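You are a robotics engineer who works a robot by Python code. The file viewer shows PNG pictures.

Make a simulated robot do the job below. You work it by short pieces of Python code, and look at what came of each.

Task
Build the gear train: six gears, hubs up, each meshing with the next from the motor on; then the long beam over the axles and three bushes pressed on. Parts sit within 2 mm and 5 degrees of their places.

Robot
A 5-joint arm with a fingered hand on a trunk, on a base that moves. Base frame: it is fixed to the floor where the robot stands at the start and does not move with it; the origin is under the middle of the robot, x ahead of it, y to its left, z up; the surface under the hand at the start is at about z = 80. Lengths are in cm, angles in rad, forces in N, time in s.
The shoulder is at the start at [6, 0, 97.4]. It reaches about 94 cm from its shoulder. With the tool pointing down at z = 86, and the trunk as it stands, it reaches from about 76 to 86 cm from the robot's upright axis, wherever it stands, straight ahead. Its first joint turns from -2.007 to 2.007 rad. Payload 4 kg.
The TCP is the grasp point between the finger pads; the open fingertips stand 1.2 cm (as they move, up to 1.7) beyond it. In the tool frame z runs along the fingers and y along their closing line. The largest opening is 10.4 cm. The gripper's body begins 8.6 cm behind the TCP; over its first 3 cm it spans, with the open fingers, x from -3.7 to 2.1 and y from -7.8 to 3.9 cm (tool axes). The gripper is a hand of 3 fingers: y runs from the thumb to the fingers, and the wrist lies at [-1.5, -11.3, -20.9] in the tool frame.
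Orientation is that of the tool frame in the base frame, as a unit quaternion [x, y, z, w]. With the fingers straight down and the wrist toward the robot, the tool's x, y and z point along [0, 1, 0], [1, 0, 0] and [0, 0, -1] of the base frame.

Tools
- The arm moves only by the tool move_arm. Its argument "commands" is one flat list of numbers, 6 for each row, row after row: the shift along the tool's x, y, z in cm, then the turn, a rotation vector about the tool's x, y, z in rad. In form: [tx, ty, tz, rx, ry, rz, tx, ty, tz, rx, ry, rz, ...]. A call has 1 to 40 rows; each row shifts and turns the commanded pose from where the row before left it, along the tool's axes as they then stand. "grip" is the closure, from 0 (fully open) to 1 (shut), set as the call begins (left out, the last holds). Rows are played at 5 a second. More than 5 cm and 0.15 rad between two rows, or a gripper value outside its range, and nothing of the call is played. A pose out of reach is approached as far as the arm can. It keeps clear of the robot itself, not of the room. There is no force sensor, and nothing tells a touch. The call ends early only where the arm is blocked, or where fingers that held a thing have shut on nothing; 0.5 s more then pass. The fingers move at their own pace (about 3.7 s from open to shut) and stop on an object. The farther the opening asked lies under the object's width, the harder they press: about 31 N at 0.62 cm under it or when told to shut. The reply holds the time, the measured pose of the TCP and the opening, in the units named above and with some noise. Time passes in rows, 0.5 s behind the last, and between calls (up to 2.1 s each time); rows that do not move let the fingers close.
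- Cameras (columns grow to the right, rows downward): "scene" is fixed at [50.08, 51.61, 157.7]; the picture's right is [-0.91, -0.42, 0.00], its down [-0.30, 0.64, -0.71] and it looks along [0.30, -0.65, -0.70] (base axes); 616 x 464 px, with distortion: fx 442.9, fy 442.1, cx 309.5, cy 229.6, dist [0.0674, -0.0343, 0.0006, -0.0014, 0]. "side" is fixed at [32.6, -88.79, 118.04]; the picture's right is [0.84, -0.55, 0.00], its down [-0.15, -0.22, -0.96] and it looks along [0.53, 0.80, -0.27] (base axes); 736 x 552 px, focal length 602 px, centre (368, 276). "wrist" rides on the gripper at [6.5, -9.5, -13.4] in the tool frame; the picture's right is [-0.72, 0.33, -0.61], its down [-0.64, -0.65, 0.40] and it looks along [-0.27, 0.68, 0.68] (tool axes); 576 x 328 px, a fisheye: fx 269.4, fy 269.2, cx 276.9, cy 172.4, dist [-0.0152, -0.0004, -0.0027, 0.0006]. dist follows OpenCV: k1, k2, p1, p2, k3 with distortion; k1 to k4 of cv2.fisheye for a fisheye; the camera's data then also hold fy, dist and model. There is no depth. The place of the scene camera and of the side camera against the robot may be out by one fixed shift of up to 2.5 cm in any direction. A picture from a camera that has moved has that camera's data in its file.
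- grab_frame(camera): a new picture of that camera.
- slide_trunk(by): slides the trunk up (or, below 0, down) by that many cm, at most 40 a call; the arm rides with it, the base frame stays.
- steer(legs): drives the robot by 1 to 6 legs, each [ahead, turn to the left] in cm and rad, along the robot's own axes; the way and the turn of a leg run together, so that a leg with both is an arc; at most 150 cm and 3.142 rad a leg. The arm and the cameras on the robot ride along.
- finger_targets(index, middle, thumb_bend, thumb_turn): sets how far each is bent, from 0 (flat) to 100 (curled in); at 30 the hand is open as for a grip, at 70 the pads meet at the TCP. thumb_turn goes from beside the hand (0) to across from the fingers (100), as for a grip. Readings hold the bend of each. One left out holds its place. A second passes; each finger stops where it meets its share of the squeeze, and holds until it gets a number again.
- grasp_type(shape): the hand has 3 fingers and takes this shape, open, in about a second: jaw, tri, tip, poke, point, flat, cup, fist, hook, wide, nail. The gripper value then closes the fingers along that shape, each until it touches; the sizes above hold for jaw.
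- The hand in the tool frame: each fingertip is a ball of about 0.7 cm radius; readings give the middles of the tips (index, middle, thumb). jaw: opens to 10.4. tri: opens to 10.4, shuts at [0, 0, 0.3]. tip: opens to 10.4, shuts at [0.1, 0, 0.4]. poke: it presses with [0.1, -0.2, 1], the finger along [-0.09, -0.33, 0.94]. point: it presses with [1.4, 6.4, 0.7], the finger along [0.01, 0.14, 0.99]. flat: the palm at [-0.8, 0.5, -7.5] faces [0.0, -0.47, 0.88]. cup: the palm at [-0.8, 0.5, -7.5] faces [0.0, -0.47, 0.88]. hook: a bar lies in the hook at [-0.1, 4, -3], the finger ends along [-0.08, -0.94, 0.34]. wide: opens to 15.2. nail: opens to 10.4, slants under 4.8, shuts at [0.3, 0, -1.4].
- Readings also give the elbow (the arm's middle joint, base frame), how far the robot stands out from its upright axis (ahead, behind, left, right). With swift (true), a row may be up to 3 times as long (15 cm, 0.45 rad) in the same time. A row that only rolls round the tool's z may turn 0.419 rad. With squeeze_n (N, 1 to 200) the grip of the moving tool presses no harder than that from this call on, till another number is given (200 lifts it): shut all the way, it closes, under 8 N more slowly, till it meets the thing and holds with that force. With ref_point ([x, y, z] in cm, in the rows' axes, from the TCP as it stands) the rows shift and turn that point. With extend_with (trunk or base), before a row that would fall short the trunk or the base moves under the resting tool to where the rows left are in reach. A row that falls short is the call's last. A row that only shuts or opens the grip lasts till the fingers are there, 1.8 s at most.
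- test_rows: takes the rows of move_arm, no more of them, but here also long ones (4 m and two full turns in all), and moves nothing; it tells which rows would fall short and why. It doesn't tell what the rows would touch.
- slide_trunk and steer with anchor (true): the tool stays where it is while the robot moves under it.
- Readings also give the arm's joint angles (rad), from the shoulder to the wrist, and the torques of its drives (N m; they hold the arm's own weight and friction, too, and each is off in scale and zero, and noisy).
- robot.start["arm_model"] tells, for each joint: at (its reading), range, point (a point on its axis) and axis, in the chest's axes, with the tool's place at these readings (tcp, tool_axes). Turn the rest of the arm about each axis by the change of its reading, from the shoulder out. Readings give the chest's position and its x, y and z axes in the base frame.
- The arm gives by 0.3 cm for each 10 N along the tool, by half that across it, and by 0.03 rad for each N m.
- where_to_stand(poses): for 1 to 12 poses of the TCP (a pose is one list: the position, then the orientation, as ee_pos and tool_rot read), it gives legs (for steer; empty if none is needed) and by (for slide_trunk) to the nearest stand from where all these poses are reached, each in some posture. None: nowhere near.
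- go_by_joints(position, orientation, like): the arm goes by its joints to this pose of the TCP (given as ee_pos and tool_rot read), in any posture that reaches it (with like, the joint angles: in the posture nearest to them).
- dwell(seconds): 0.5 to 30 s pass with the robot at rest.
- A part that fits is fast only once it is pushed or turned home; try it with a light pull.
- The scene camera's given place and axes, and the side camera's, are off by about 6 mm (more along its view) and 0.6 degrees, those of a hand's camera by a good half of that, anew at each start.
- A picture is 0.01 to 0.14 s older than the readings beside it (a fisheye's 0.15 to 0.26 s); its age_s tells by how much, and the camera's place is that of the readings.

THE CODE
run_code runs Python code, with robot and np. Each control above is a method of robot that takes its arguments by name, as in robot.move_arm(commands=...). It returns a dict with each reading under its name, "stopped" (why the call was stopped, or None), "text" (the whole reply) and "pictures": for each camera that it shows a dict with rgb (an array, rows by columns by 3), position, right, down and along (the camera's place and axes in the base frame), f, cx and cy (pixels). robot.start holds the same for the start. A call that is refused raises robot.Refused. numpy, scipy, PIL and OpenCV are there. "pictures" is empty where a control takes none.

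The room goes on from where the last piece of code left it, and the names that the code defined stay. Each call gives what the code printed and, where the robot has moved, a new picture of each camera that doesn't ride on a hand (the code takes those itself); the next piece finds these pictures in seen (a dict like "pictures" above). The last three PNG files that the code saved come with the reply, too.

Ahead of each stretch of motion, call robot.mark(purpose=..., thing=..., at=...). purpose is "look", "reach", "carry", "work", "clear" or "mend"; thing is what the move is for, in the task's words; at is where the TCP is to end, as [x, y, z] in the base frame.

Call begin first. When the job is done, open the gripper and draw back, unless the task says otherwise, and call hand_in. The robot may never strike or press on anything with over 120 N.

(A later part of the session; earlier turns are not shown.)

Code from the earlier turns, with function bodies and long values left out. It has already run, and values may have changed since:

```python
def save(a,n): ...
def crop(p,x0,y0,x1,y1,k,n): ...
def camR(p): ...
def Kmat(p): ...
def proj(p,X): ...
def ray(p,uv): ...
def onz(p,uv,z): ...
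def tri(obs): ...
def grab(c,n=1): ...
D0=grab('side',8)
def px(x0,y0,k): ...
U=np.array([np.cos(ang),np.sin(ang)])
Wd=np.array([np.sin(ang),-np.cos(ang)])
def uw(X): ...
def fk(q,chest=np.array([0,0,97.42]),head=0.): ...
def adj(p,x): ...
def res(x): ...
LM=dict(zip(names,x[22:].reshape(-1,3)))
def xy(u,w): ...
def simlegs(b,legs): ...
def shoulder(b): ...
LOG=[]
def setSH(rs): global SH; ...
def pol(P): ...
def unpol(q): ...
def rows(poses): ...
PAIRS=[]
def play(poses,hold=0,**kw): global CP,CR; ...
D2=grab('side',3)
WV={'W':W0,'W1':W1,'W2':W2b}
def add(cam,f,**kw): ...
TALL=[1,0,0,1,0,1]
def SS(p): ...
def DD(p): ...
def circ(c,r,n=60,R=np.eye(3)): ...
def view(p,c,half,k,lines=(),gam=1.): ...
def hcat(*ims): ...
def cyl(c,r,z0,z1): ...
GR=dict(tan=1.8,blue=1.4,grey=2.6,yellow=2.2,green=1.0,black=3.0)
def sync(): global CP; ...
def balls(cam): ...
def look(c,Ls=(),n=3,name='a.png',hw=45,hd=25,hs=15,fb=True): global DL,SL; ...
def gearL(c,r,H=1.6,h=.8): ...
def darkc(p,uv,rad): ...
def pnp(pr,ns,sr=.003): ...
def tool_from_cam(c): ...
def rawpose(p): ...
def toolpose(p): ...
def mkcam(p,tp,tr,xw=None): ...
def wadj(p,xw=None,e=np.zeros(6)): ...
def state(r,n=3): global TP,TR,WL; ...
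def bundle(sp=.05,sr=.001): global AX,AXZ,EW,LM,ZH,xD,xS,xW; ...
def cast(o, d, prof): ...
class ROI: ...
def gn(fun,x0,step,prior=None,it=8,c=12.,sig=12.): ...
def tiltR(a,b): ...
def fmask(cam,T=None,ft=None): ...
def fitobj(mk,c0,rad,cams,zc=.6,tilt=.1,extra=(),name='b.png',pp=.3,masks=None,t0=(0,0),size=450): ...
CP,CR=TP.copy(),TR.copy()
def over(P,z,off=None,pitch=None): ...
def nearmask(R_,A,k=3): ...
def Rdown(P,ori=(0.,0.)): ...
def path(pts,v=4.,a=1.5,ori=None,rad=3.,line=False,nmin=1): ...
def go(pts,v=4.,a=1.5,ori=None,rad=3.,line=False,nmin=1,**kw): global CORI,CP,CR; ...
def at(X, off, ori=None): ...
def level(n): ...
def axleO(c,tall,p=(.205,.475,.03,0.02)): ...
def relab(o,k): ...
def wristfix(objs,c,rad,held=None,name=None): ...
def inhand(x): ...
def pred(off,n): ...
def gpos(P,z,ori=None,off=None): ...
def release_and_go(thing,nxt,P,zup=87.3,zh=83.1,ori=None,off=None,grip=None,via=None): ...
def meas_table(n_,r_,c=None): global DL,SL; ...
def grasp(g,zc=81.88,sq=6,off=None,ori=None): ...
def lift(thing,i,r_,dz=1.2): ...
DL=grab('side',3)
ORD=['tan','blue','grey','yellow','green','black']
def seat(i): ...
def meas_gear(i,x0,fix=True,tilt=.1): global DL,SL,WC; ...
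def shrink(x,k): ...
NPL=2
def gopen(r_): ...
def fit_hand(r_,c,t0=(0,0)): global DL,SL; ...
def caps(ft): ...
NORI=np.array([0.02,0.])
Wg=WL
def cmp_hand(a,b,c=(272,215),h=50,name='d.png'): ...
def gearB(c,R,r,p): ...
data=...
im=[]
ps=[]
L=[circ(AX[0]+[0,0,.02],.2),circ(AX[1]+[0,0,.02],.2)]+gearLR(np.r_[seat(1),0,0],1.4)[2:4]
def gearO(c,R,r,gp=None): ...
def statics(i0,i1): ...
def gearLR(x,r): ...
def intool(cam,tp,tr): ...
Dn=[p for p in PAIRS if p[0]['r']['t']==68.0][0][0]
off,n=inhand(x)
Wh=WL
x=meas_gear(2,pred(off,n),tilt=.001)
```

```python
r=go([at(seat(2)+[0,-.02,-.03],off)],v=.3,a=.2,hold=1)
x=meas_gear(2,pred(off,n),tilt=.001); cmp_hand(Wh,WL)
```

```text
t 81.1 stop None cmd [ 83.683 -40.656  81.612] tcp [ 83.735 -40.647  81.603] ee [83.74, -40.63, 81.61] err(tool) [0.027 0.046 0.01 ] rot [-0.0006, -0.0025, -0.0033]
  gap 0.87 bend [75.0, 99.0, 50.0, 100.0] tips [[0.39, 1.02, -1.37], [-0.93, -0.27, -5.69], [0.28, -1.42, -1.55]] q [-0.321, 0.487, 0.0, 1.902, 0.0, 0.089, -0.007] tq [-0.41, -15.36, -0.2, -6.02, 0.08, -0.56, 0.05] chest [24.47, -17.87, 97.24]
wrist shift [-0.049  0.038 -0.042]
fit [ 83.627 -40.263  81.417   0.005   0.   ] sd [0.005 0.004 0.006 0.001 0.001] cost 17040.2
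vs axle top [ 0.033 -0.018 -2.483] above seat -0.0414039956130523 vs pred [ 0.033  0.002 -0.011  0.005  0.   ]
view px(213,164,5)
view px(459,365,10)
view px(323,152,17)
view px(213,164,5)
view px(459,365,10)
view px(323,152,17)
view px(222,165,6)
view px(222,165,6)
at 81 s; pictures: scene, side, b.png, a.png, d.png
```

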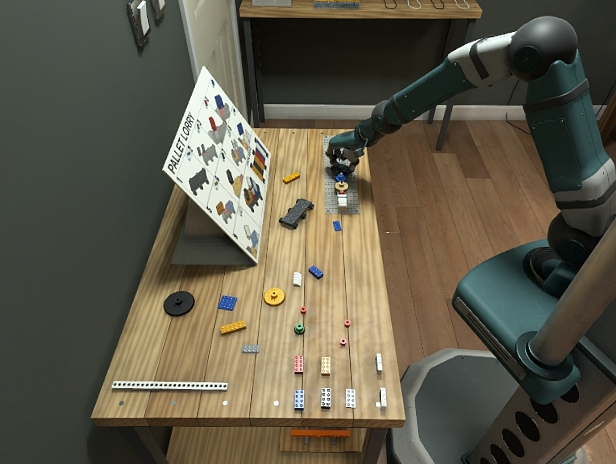

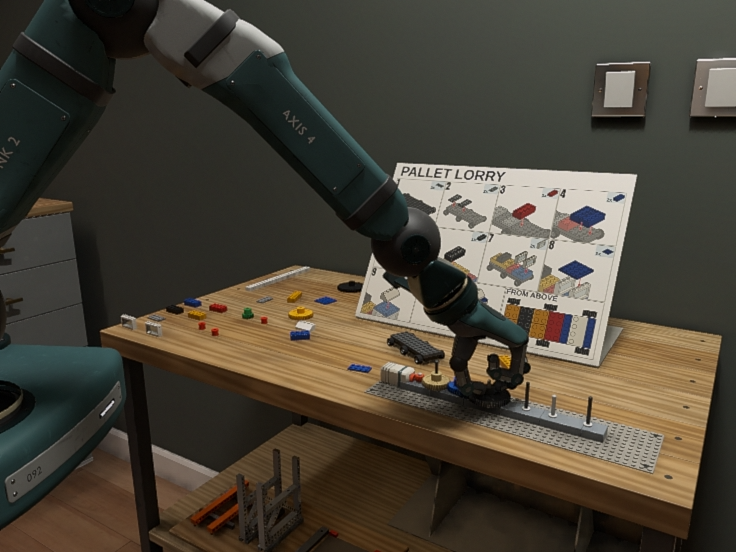

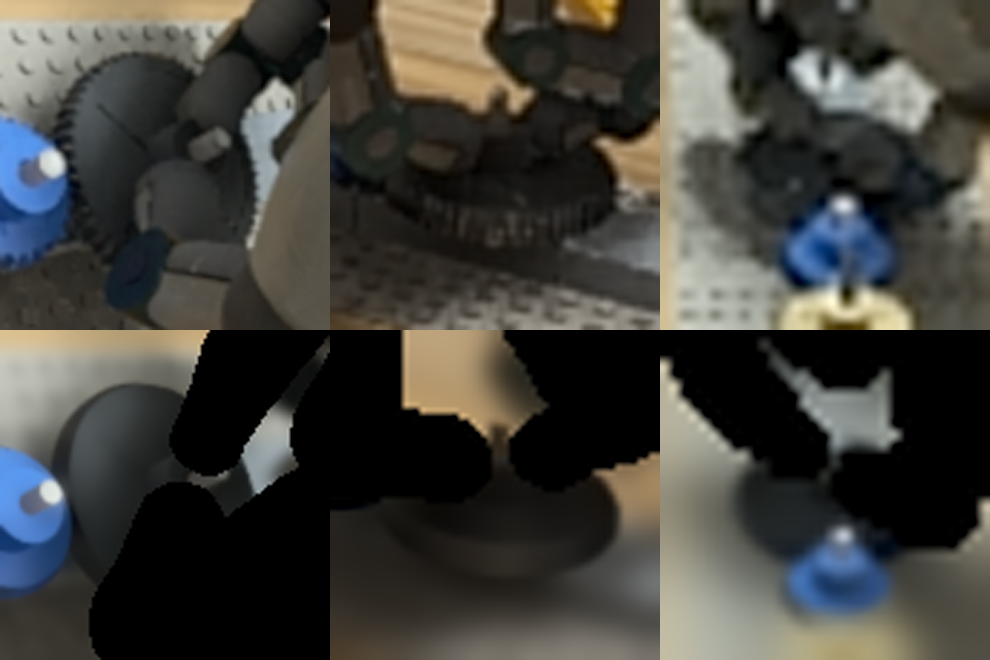

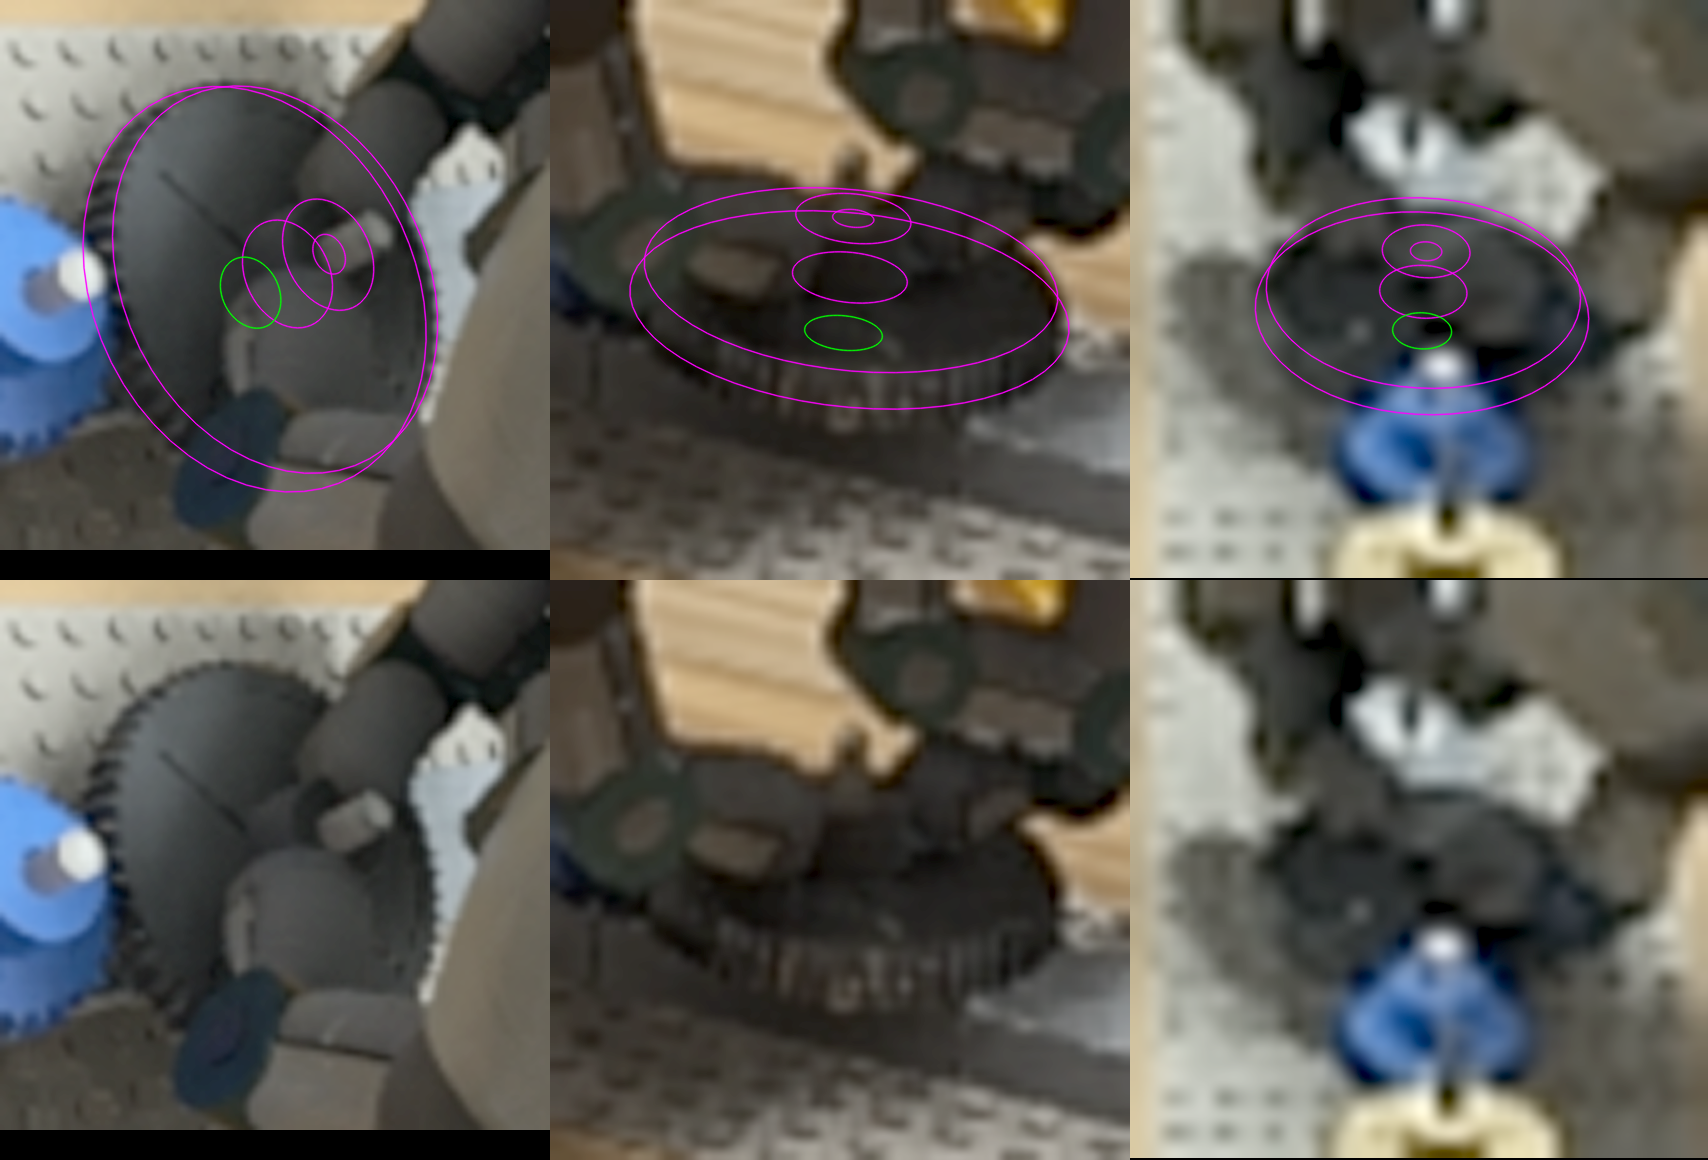

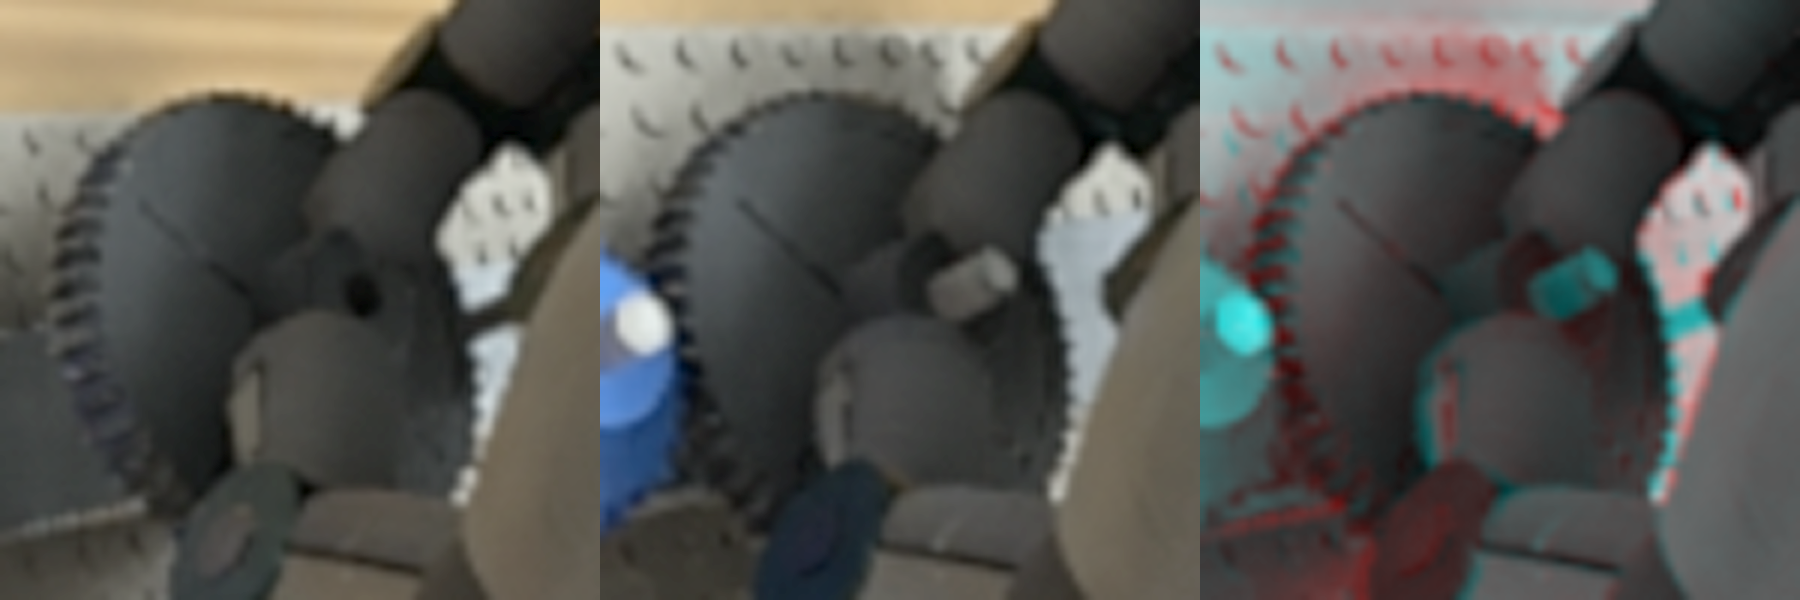

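```python
NPL=3; NOPEN=1-2.1/10.4; NH=np.array([.26,-.12,-1.4])
def release_and_go(thing,nxt,P,zup=84.6,zh=81.5,ori=None,off=None,zend=80.05,via=None):
    ori=NORI if ori is None else ori; off=NH if off is None else off
    robot.mark(purpose='clear',thing=thing,at=[CP[0],CP[1],zup])
    play([(CP.copy(),CR.copy())]+path([[CP[0],CP[1],zup]],v=1.2,a=.5),grip=NOPEN,squeeze_n=20)
    if LOG[-1]['stopped']: return
    T=gpos(P,zh,ori,off)
    robot.mark(purpose='reach',thing=nxt,at=gpos(P,zend,ori,off).tolist())
    d=T-CP; d[2]=0; d/=np.linalg.norm(d)
    go([CP+d*1.5+[0,0,1.8]]+(via or [])+[T-d*1.+[0,0,3.],T],v=3.5,a=1.2,rad=2.5,ori=ori,hold=2,line=True)
def trainpic(name='c.png',L=()):
    L=list(L)+sum([gearLR(np.r_[seat(k),0,0],GR[ORD[k]])[1:4] for k in range(NPL)],[])
    save(np.vstack([view(DD(DL),(seat(0)+seat(5))/2+[0,0,1.2],(115,42),8,l,.7) for l in (L,())]),name)
release_and_go('third gear (grey)','fourth gear (yellow)',LM['yellow'])
g=meas_table('yellow',2.2); trainpic()
```

```text
t 83.3 stop None cmd [ 83.683 -40.656  84.6  ] tcp [ 83.779 -40.473  84.356] ee [83.75, -40.44, 84.33] err(tool) [0.206 0.022 0.244] rot [-0.0009, -0.0004, -0.0039]
  gap 2.13 bend [72.0, 93.0, 50.0, 100.0] tips [[0.22, 1.81, -1.3], [-0.93, -0.35, -4.81], [0.16, -1.78, -1.54]] q [-0.323, 0.433, 0.0, 1.887, 0.0, 0.157, -0.005] tq [-0.01, -15.29, -0.26, -6.57, 0.06, -0.63, -0.02] chest [24.49, -17.88, 97.24]
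t 87.2 stop None cmd [80.733  3.951 81.5  ] tcp [80.645  3.966 81.384] ee [80.64, 3.95, 81.38] err(tool) [ 0.051 -0.075  0.114] rot [0.0025, -0.0025, -0.0032]
  gap 2.16 bend [72.0, 93.0, 50.0, 100.0] tips [[0.22, 1.81, -1.3], [-0.93, -0.35, -4.81], [0.16, -1.78, -1.54]] q [-1.117, 0.483, 0.0, 1.913, 0.0, 0.082, -0.003] tq [-0.4, -15.53, -0.04, -5.72, 0.05, -0.8, 0.08] chest [24.49, -17.87, 97.24]
fit [80.383  4.137 80.019 -0.     0.001] sd [0.004 0.004 0.002 0.001 0.001] cost 4179.0
moved by [-0.106  0.012 -0.001] hub in tool [ 0.267 -0.173  0.396]
view px(216,178,6)
view px(275,286,12)
view px(259,280,20)
view px(392,352,8)
view px(392,352,8)
at 87 s; pictures: scene, side, b.png, a.png, c.png
```

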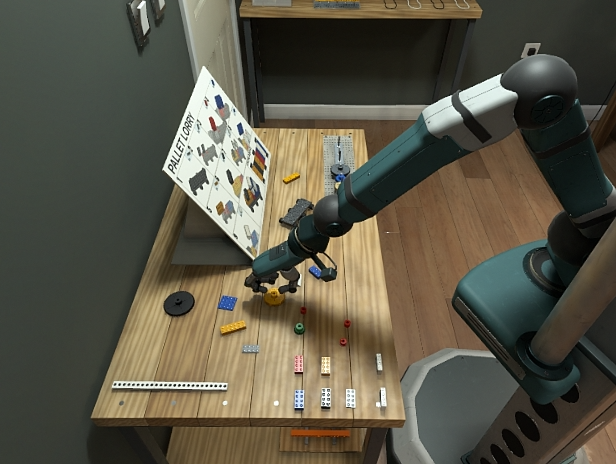

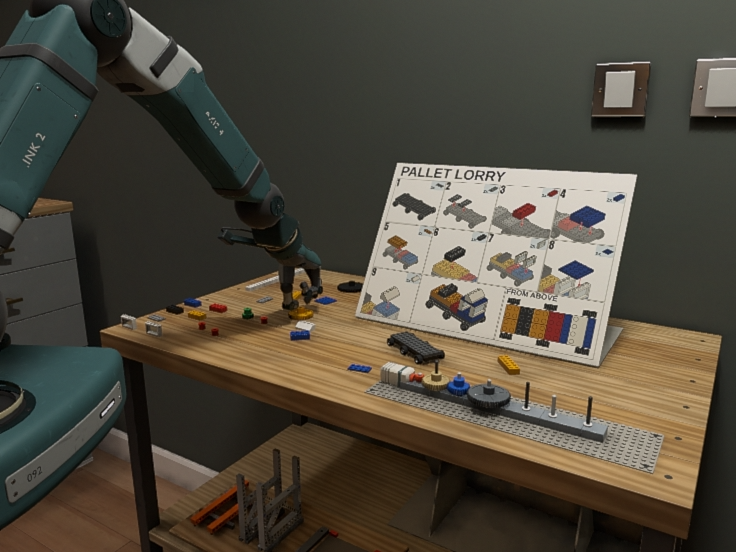

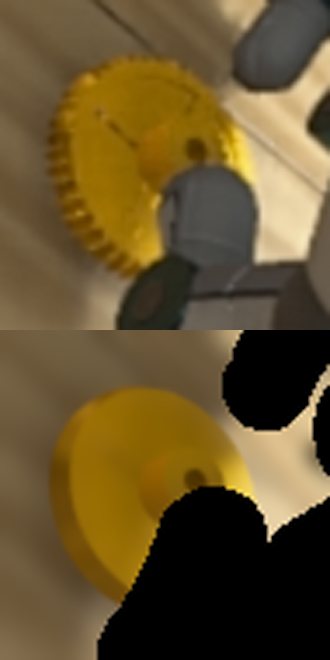

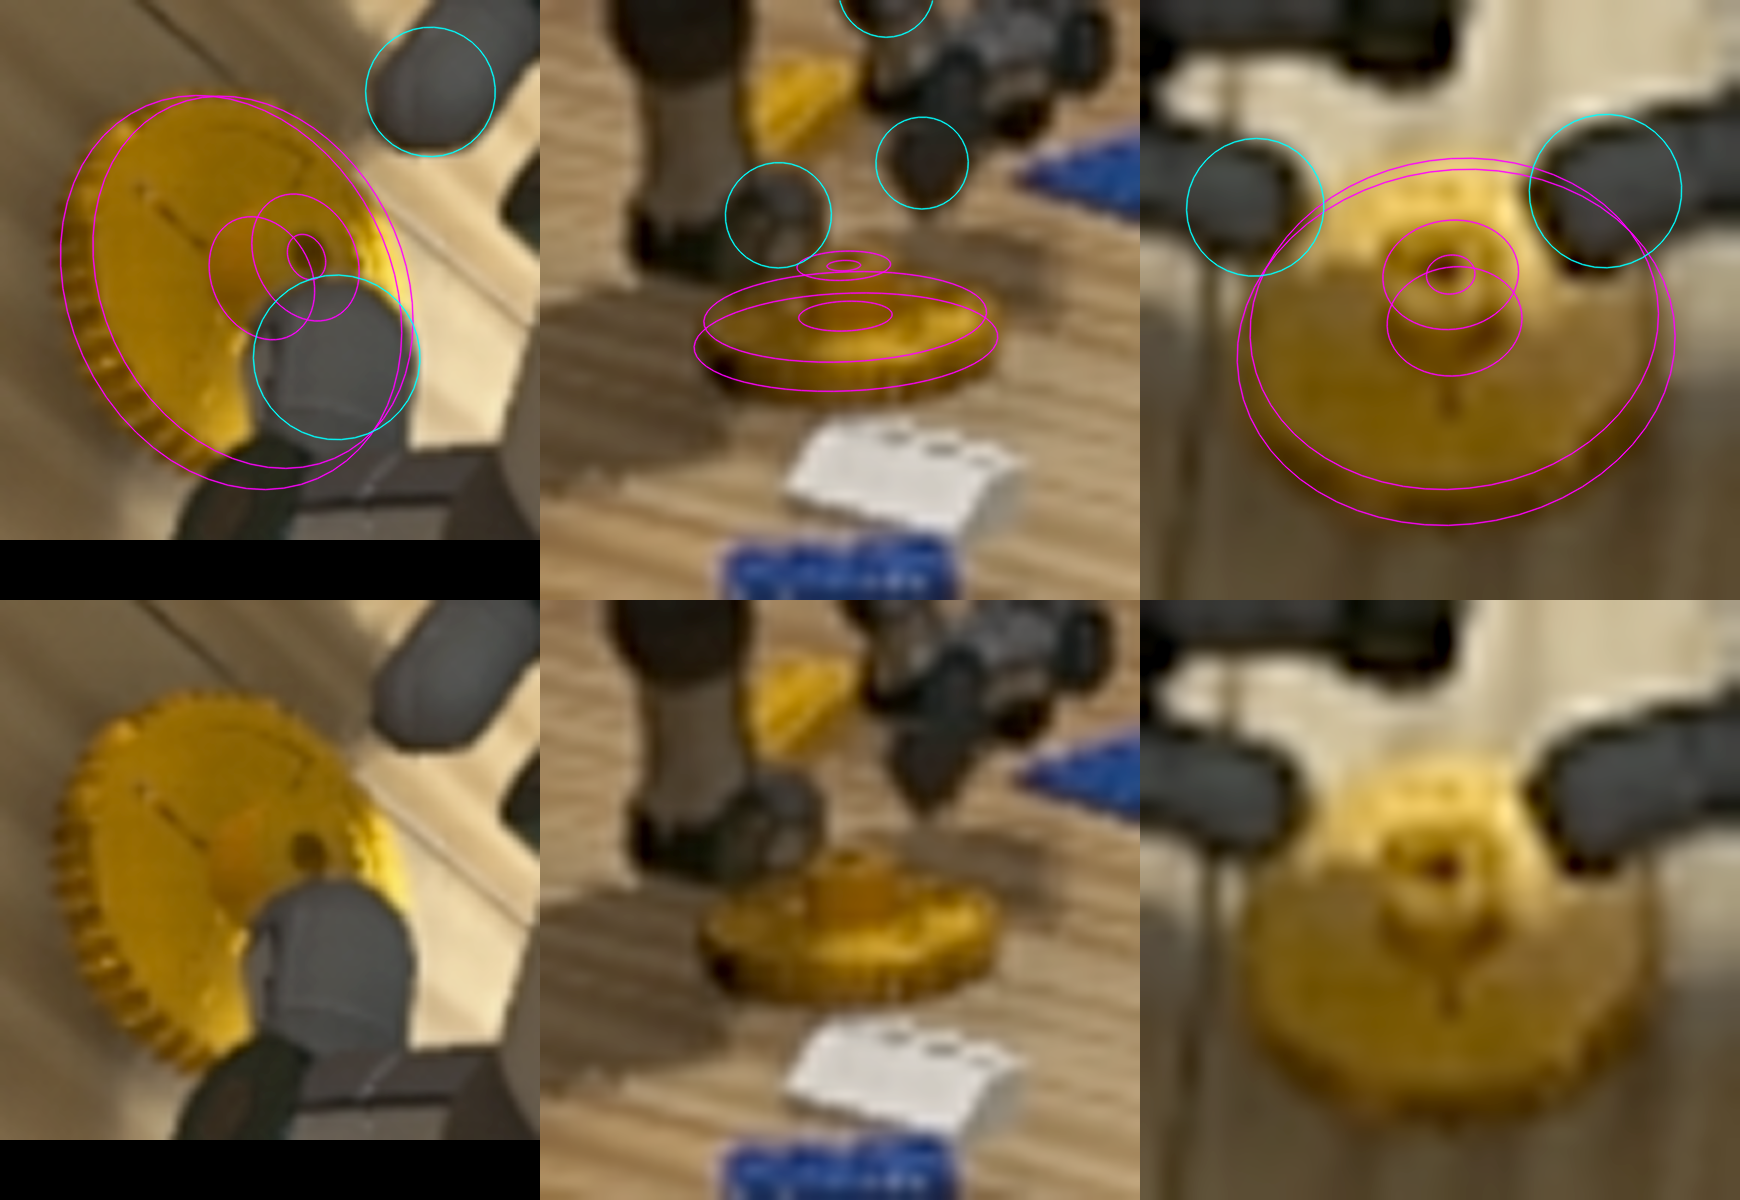

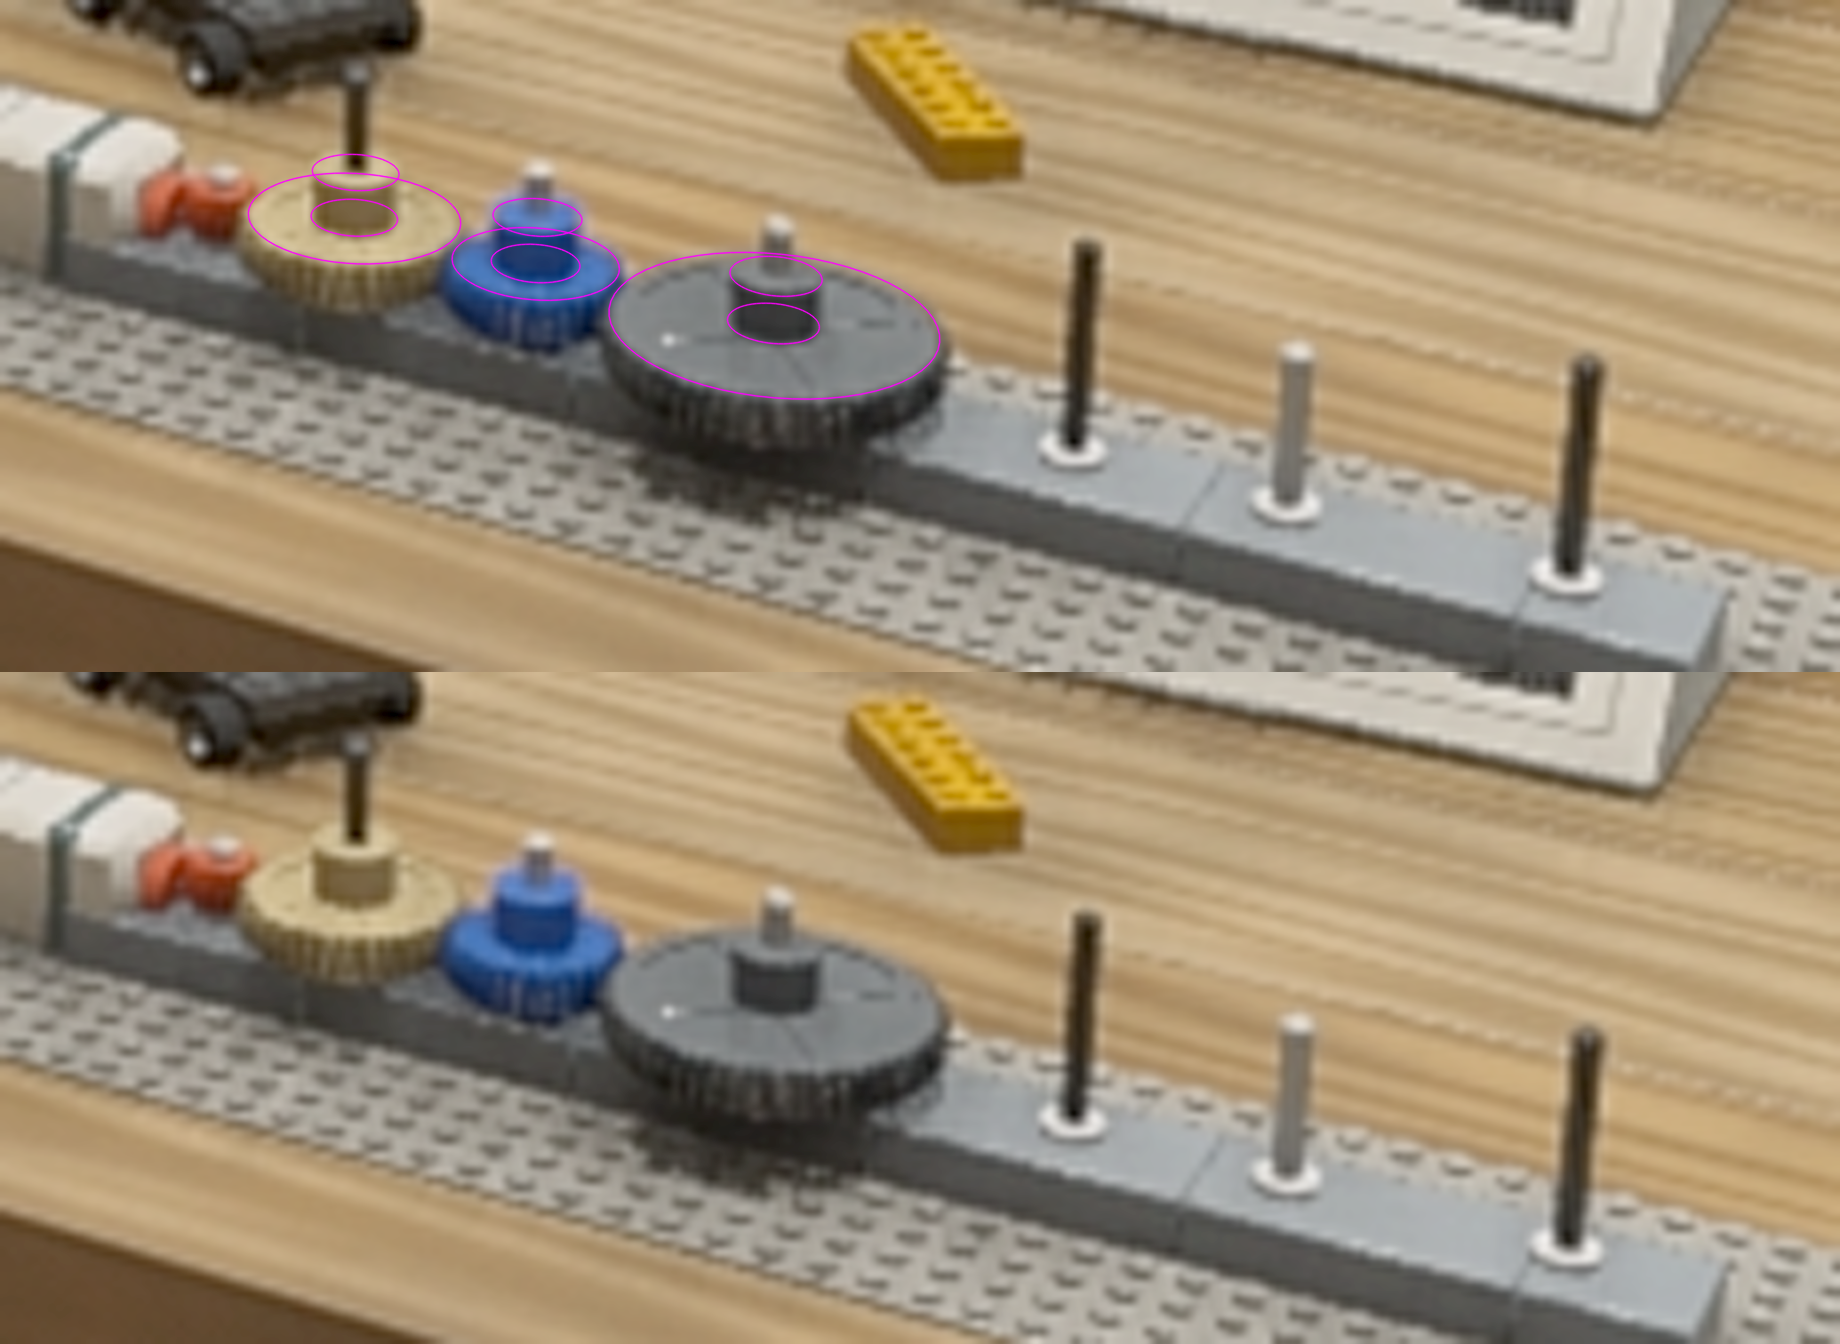

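```python
def npinch(g,zc=80.08,sq=5,off=None):
    global Wg
    T=gpos(g,zc,NORI,NH if off is None else off); T[:2]+=(CP-TP)[:2]
    go([T],v=.5,a=.3)
    play([],hold=3,grip=1.0,squeeze_n=sq); Wg=WL
def nlift(thing,i,g):
    r_=GR[ORD[i]]
    x=fitobj(lambda c,R:gearO(c,R,r_),g,r_+.3,[wadj(WL)],tilt=.0005,pp=[.3,.3,.002],size=330); o,n=TR.T@(x[:3]-TP),TR.T@[0,0,1.]; print('in tool',o,n)
    robot.mark(purpose='carry',thing=thing,at=gpos(AX[i],81.6,NORI,NH).tolist())
    go([CP+[0,0,1.5]],v=.6,a=.35); cmp_hand(Wg,WL); return o,n
npinch(g)
off,n=nlift('fourth gear (yellow)',3,g)
```

```text
t 88.4 stop None cmd [80.714  3.948 80.08 ] tcp [80.744  3.975 80.186] ee [80.73, 3.95, 80.24] err(tool) [ 0.012  0.041 -0.106] rot [0.0012, -0.0017, -0.0029]
  gap 2.16 bend [72.0, 93.0, 50.0, 100.0] tips [[0.16, 1.79, -1.38], [-0.93, -0.35, -4.81], [0.16, -1.78, -1.54]] q [-1.117, 0.51, 0.0, 1.918, 0.0, 0.049, -0.003] tq [-1.04, -13.24, -0.14, -4.32, 0.04, -0.37, 0.04] chest [24.47, -17.88, 97.24]
t 90.0 stop None cmd [80.714  3.948 80.08 ] tcp [80.741  3.975 80.175] ee [80.72, 3.95, 80.22] err(tool) [ 0.013  0.038 -0.094] rot [-0.0002, -0.001, -0.0024]
  gap 0.88 bend [75.0, 97.0, 50.0, 100.0] tips [[0.33, 1.0, -1.37], [-0.88, -0.36, -5.35], [0.32, -1.36, -1.43]] q [-1.117, 0.51, 0.0, 1.918, 0.0, 0.047, -0.002] tq [-0.79, -13.96, -0.3, -4.62, 0.04, -0.37, 0.0] chest [24.47, -17.89, 97.24]
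fit [80.584  4.145 80.02   0.     0.   ] sd [0.006 0.005 0.002 0.    0.   ] cost 2609.9
in tool [ 0.221 -0.074  0.153] [-0.001  0.02  -1.   ]
t 91.3 stop None cmd [80.714  3.948 81.58 ] tcp [80.614  4.002 81.441] ee [80.6, 3.99, 81.43] err(tool) [ 0.091 -0.071  0.138] rot [0.0008, -0.0014, -0.0028]
  gap 0.82 bend [74.0, 99.0, 50.0, 100.0] tips [[0.4, 0.97, -1.29], [-0.93, -0.29, -5.67], [0.32, -1.36, -1.43]] q [-1.117, 0.48, 0.0, 1.916, 0.0, 0.08, -0.002] tq [-0.17, -15.62, -0.18, -5.85, 0.03, -0.68, 0.03] chest [24.48, -17.88, 97.24]
view px(222,165,6)
view px(222,165,6)
at 91 s; pictures: scene, side, b.png, d.png
```

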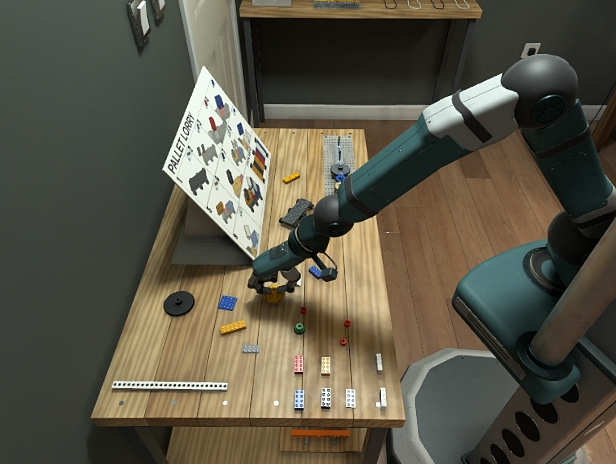

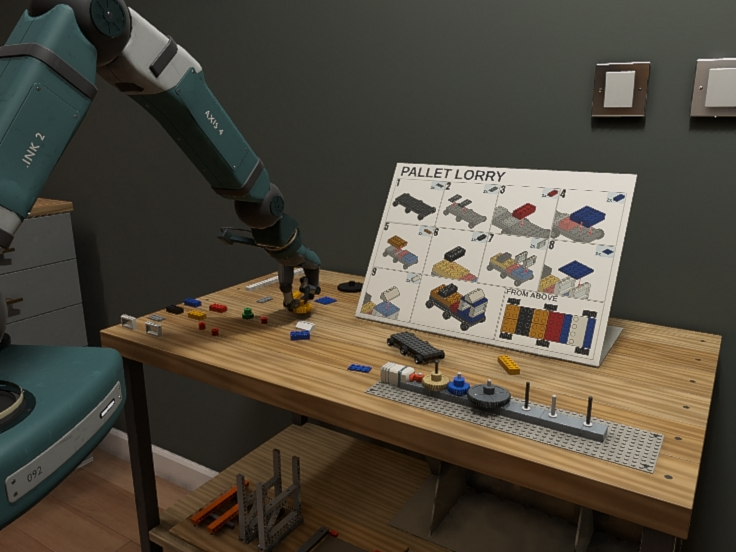

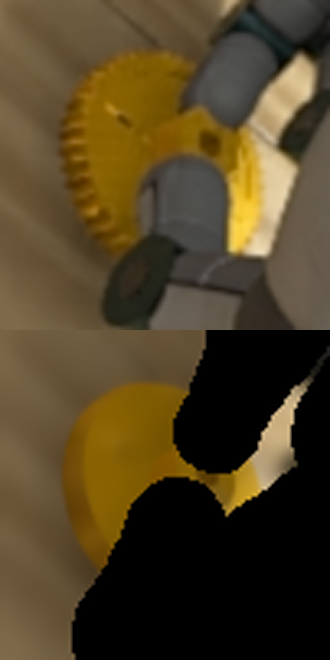

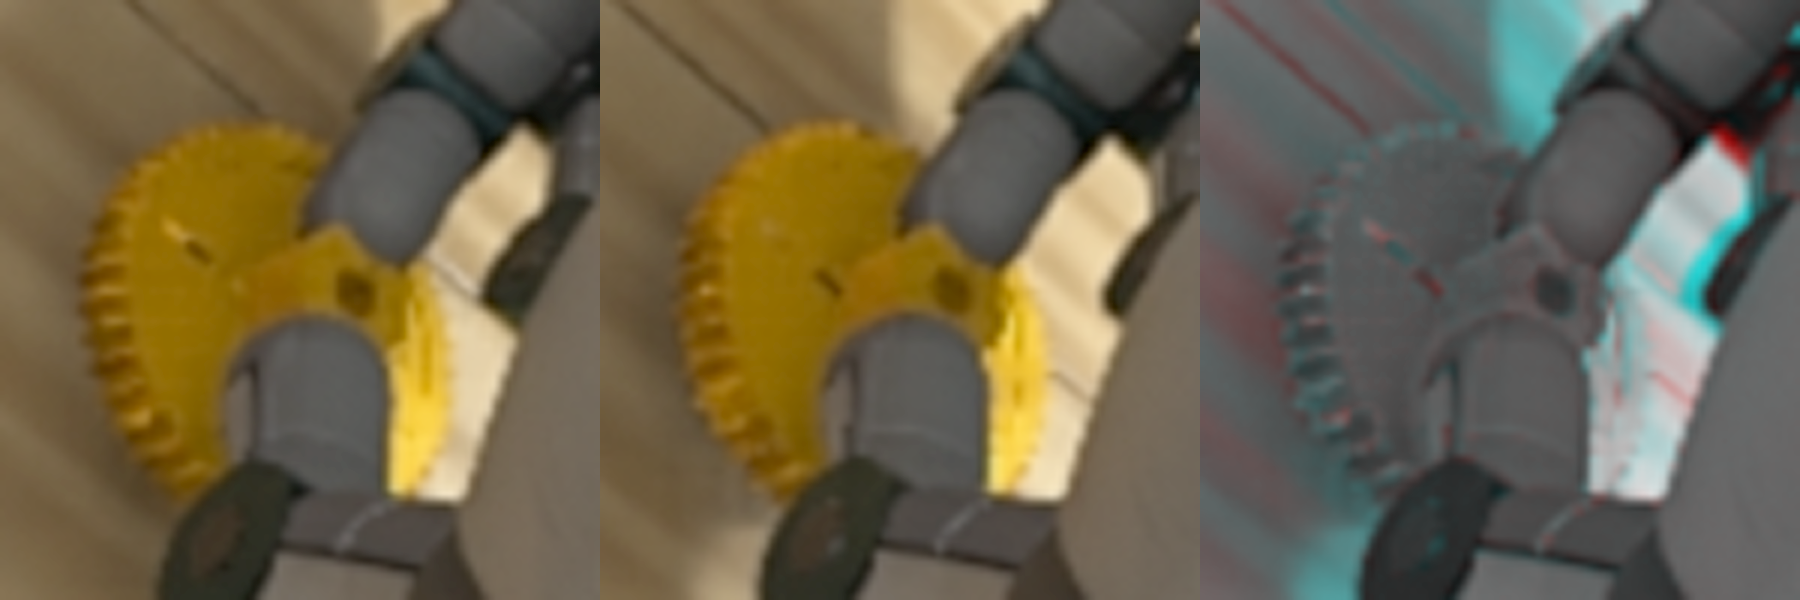

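```python
def carry(i,off,n,h=.6,via=None):
    ori=level(n); T=at(AX[i]+[0,0,h+.1],off,ori)+[.05,-.1,0]
    go([CP+np.r_[Wd-.6*U,4.5]]+(via or [])+[np.r_[T[:2]-1.5*Wd,86.6],T],v=3.2,a=.9,rad=2.5,ori=ori,hold=2,line=True)
    x=meas_gear(i,np.r_[TP+TR@off,0,0],tilt=.0007); print('differential',WC['T'][0]+TR@off-AX[i]); cmp_hand(Wg,WL); return x
x=carry(3,off,n); Wh=WL
```

```text
t 95.7 stop None cmd [ 85.579 -44.957  85.658] tcp [ 85.599 -44.862  85.478] ee [85.6, -44.86, 85.47] err(tool) [ 0.095 -0.024  0.179] rot [0.0011, 0.0006, -0.0014]
  gap 0.82 bend [74.0, 99.0, 50.0, 100.0] tips [[0.4, 0.97, -1.29], [-0.93, -0.29, -5.67], [0.32, -1.36, -1.43]] q [-0.267, 0.494, 0.0, 1.754, 0.0, 0.229, -0.002] tq [-0.19, -16.66, -0.14, -6.48, 0.05, -0.82, 0.0] chest [24.48, -17.88, 97.24]
wrist shift [-0.079  0.112 -0.069]
fit [ 85.503 -44.423  85.306   0.002   0.003] sd [0.003 0.003 0.003 0.001 0.001] cost 15143.6
vs axle top [-0.05   0.204  0.503] above seat 3.847076448624179 vs pred [-0.119  0.209 -0.018  0.002  0.003]
view px(220,170,6)
view px(501,347,11)
view px(325,133,20)
view px(220,170,6)
view px(501,347,11)
view px(325,133,20)
differential [-0.01   0.107  0.452]
view px(222,165,6)
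view px(222,165,6)
at 96 s; pictures: scene, side, b.png, a.png, d.png
```

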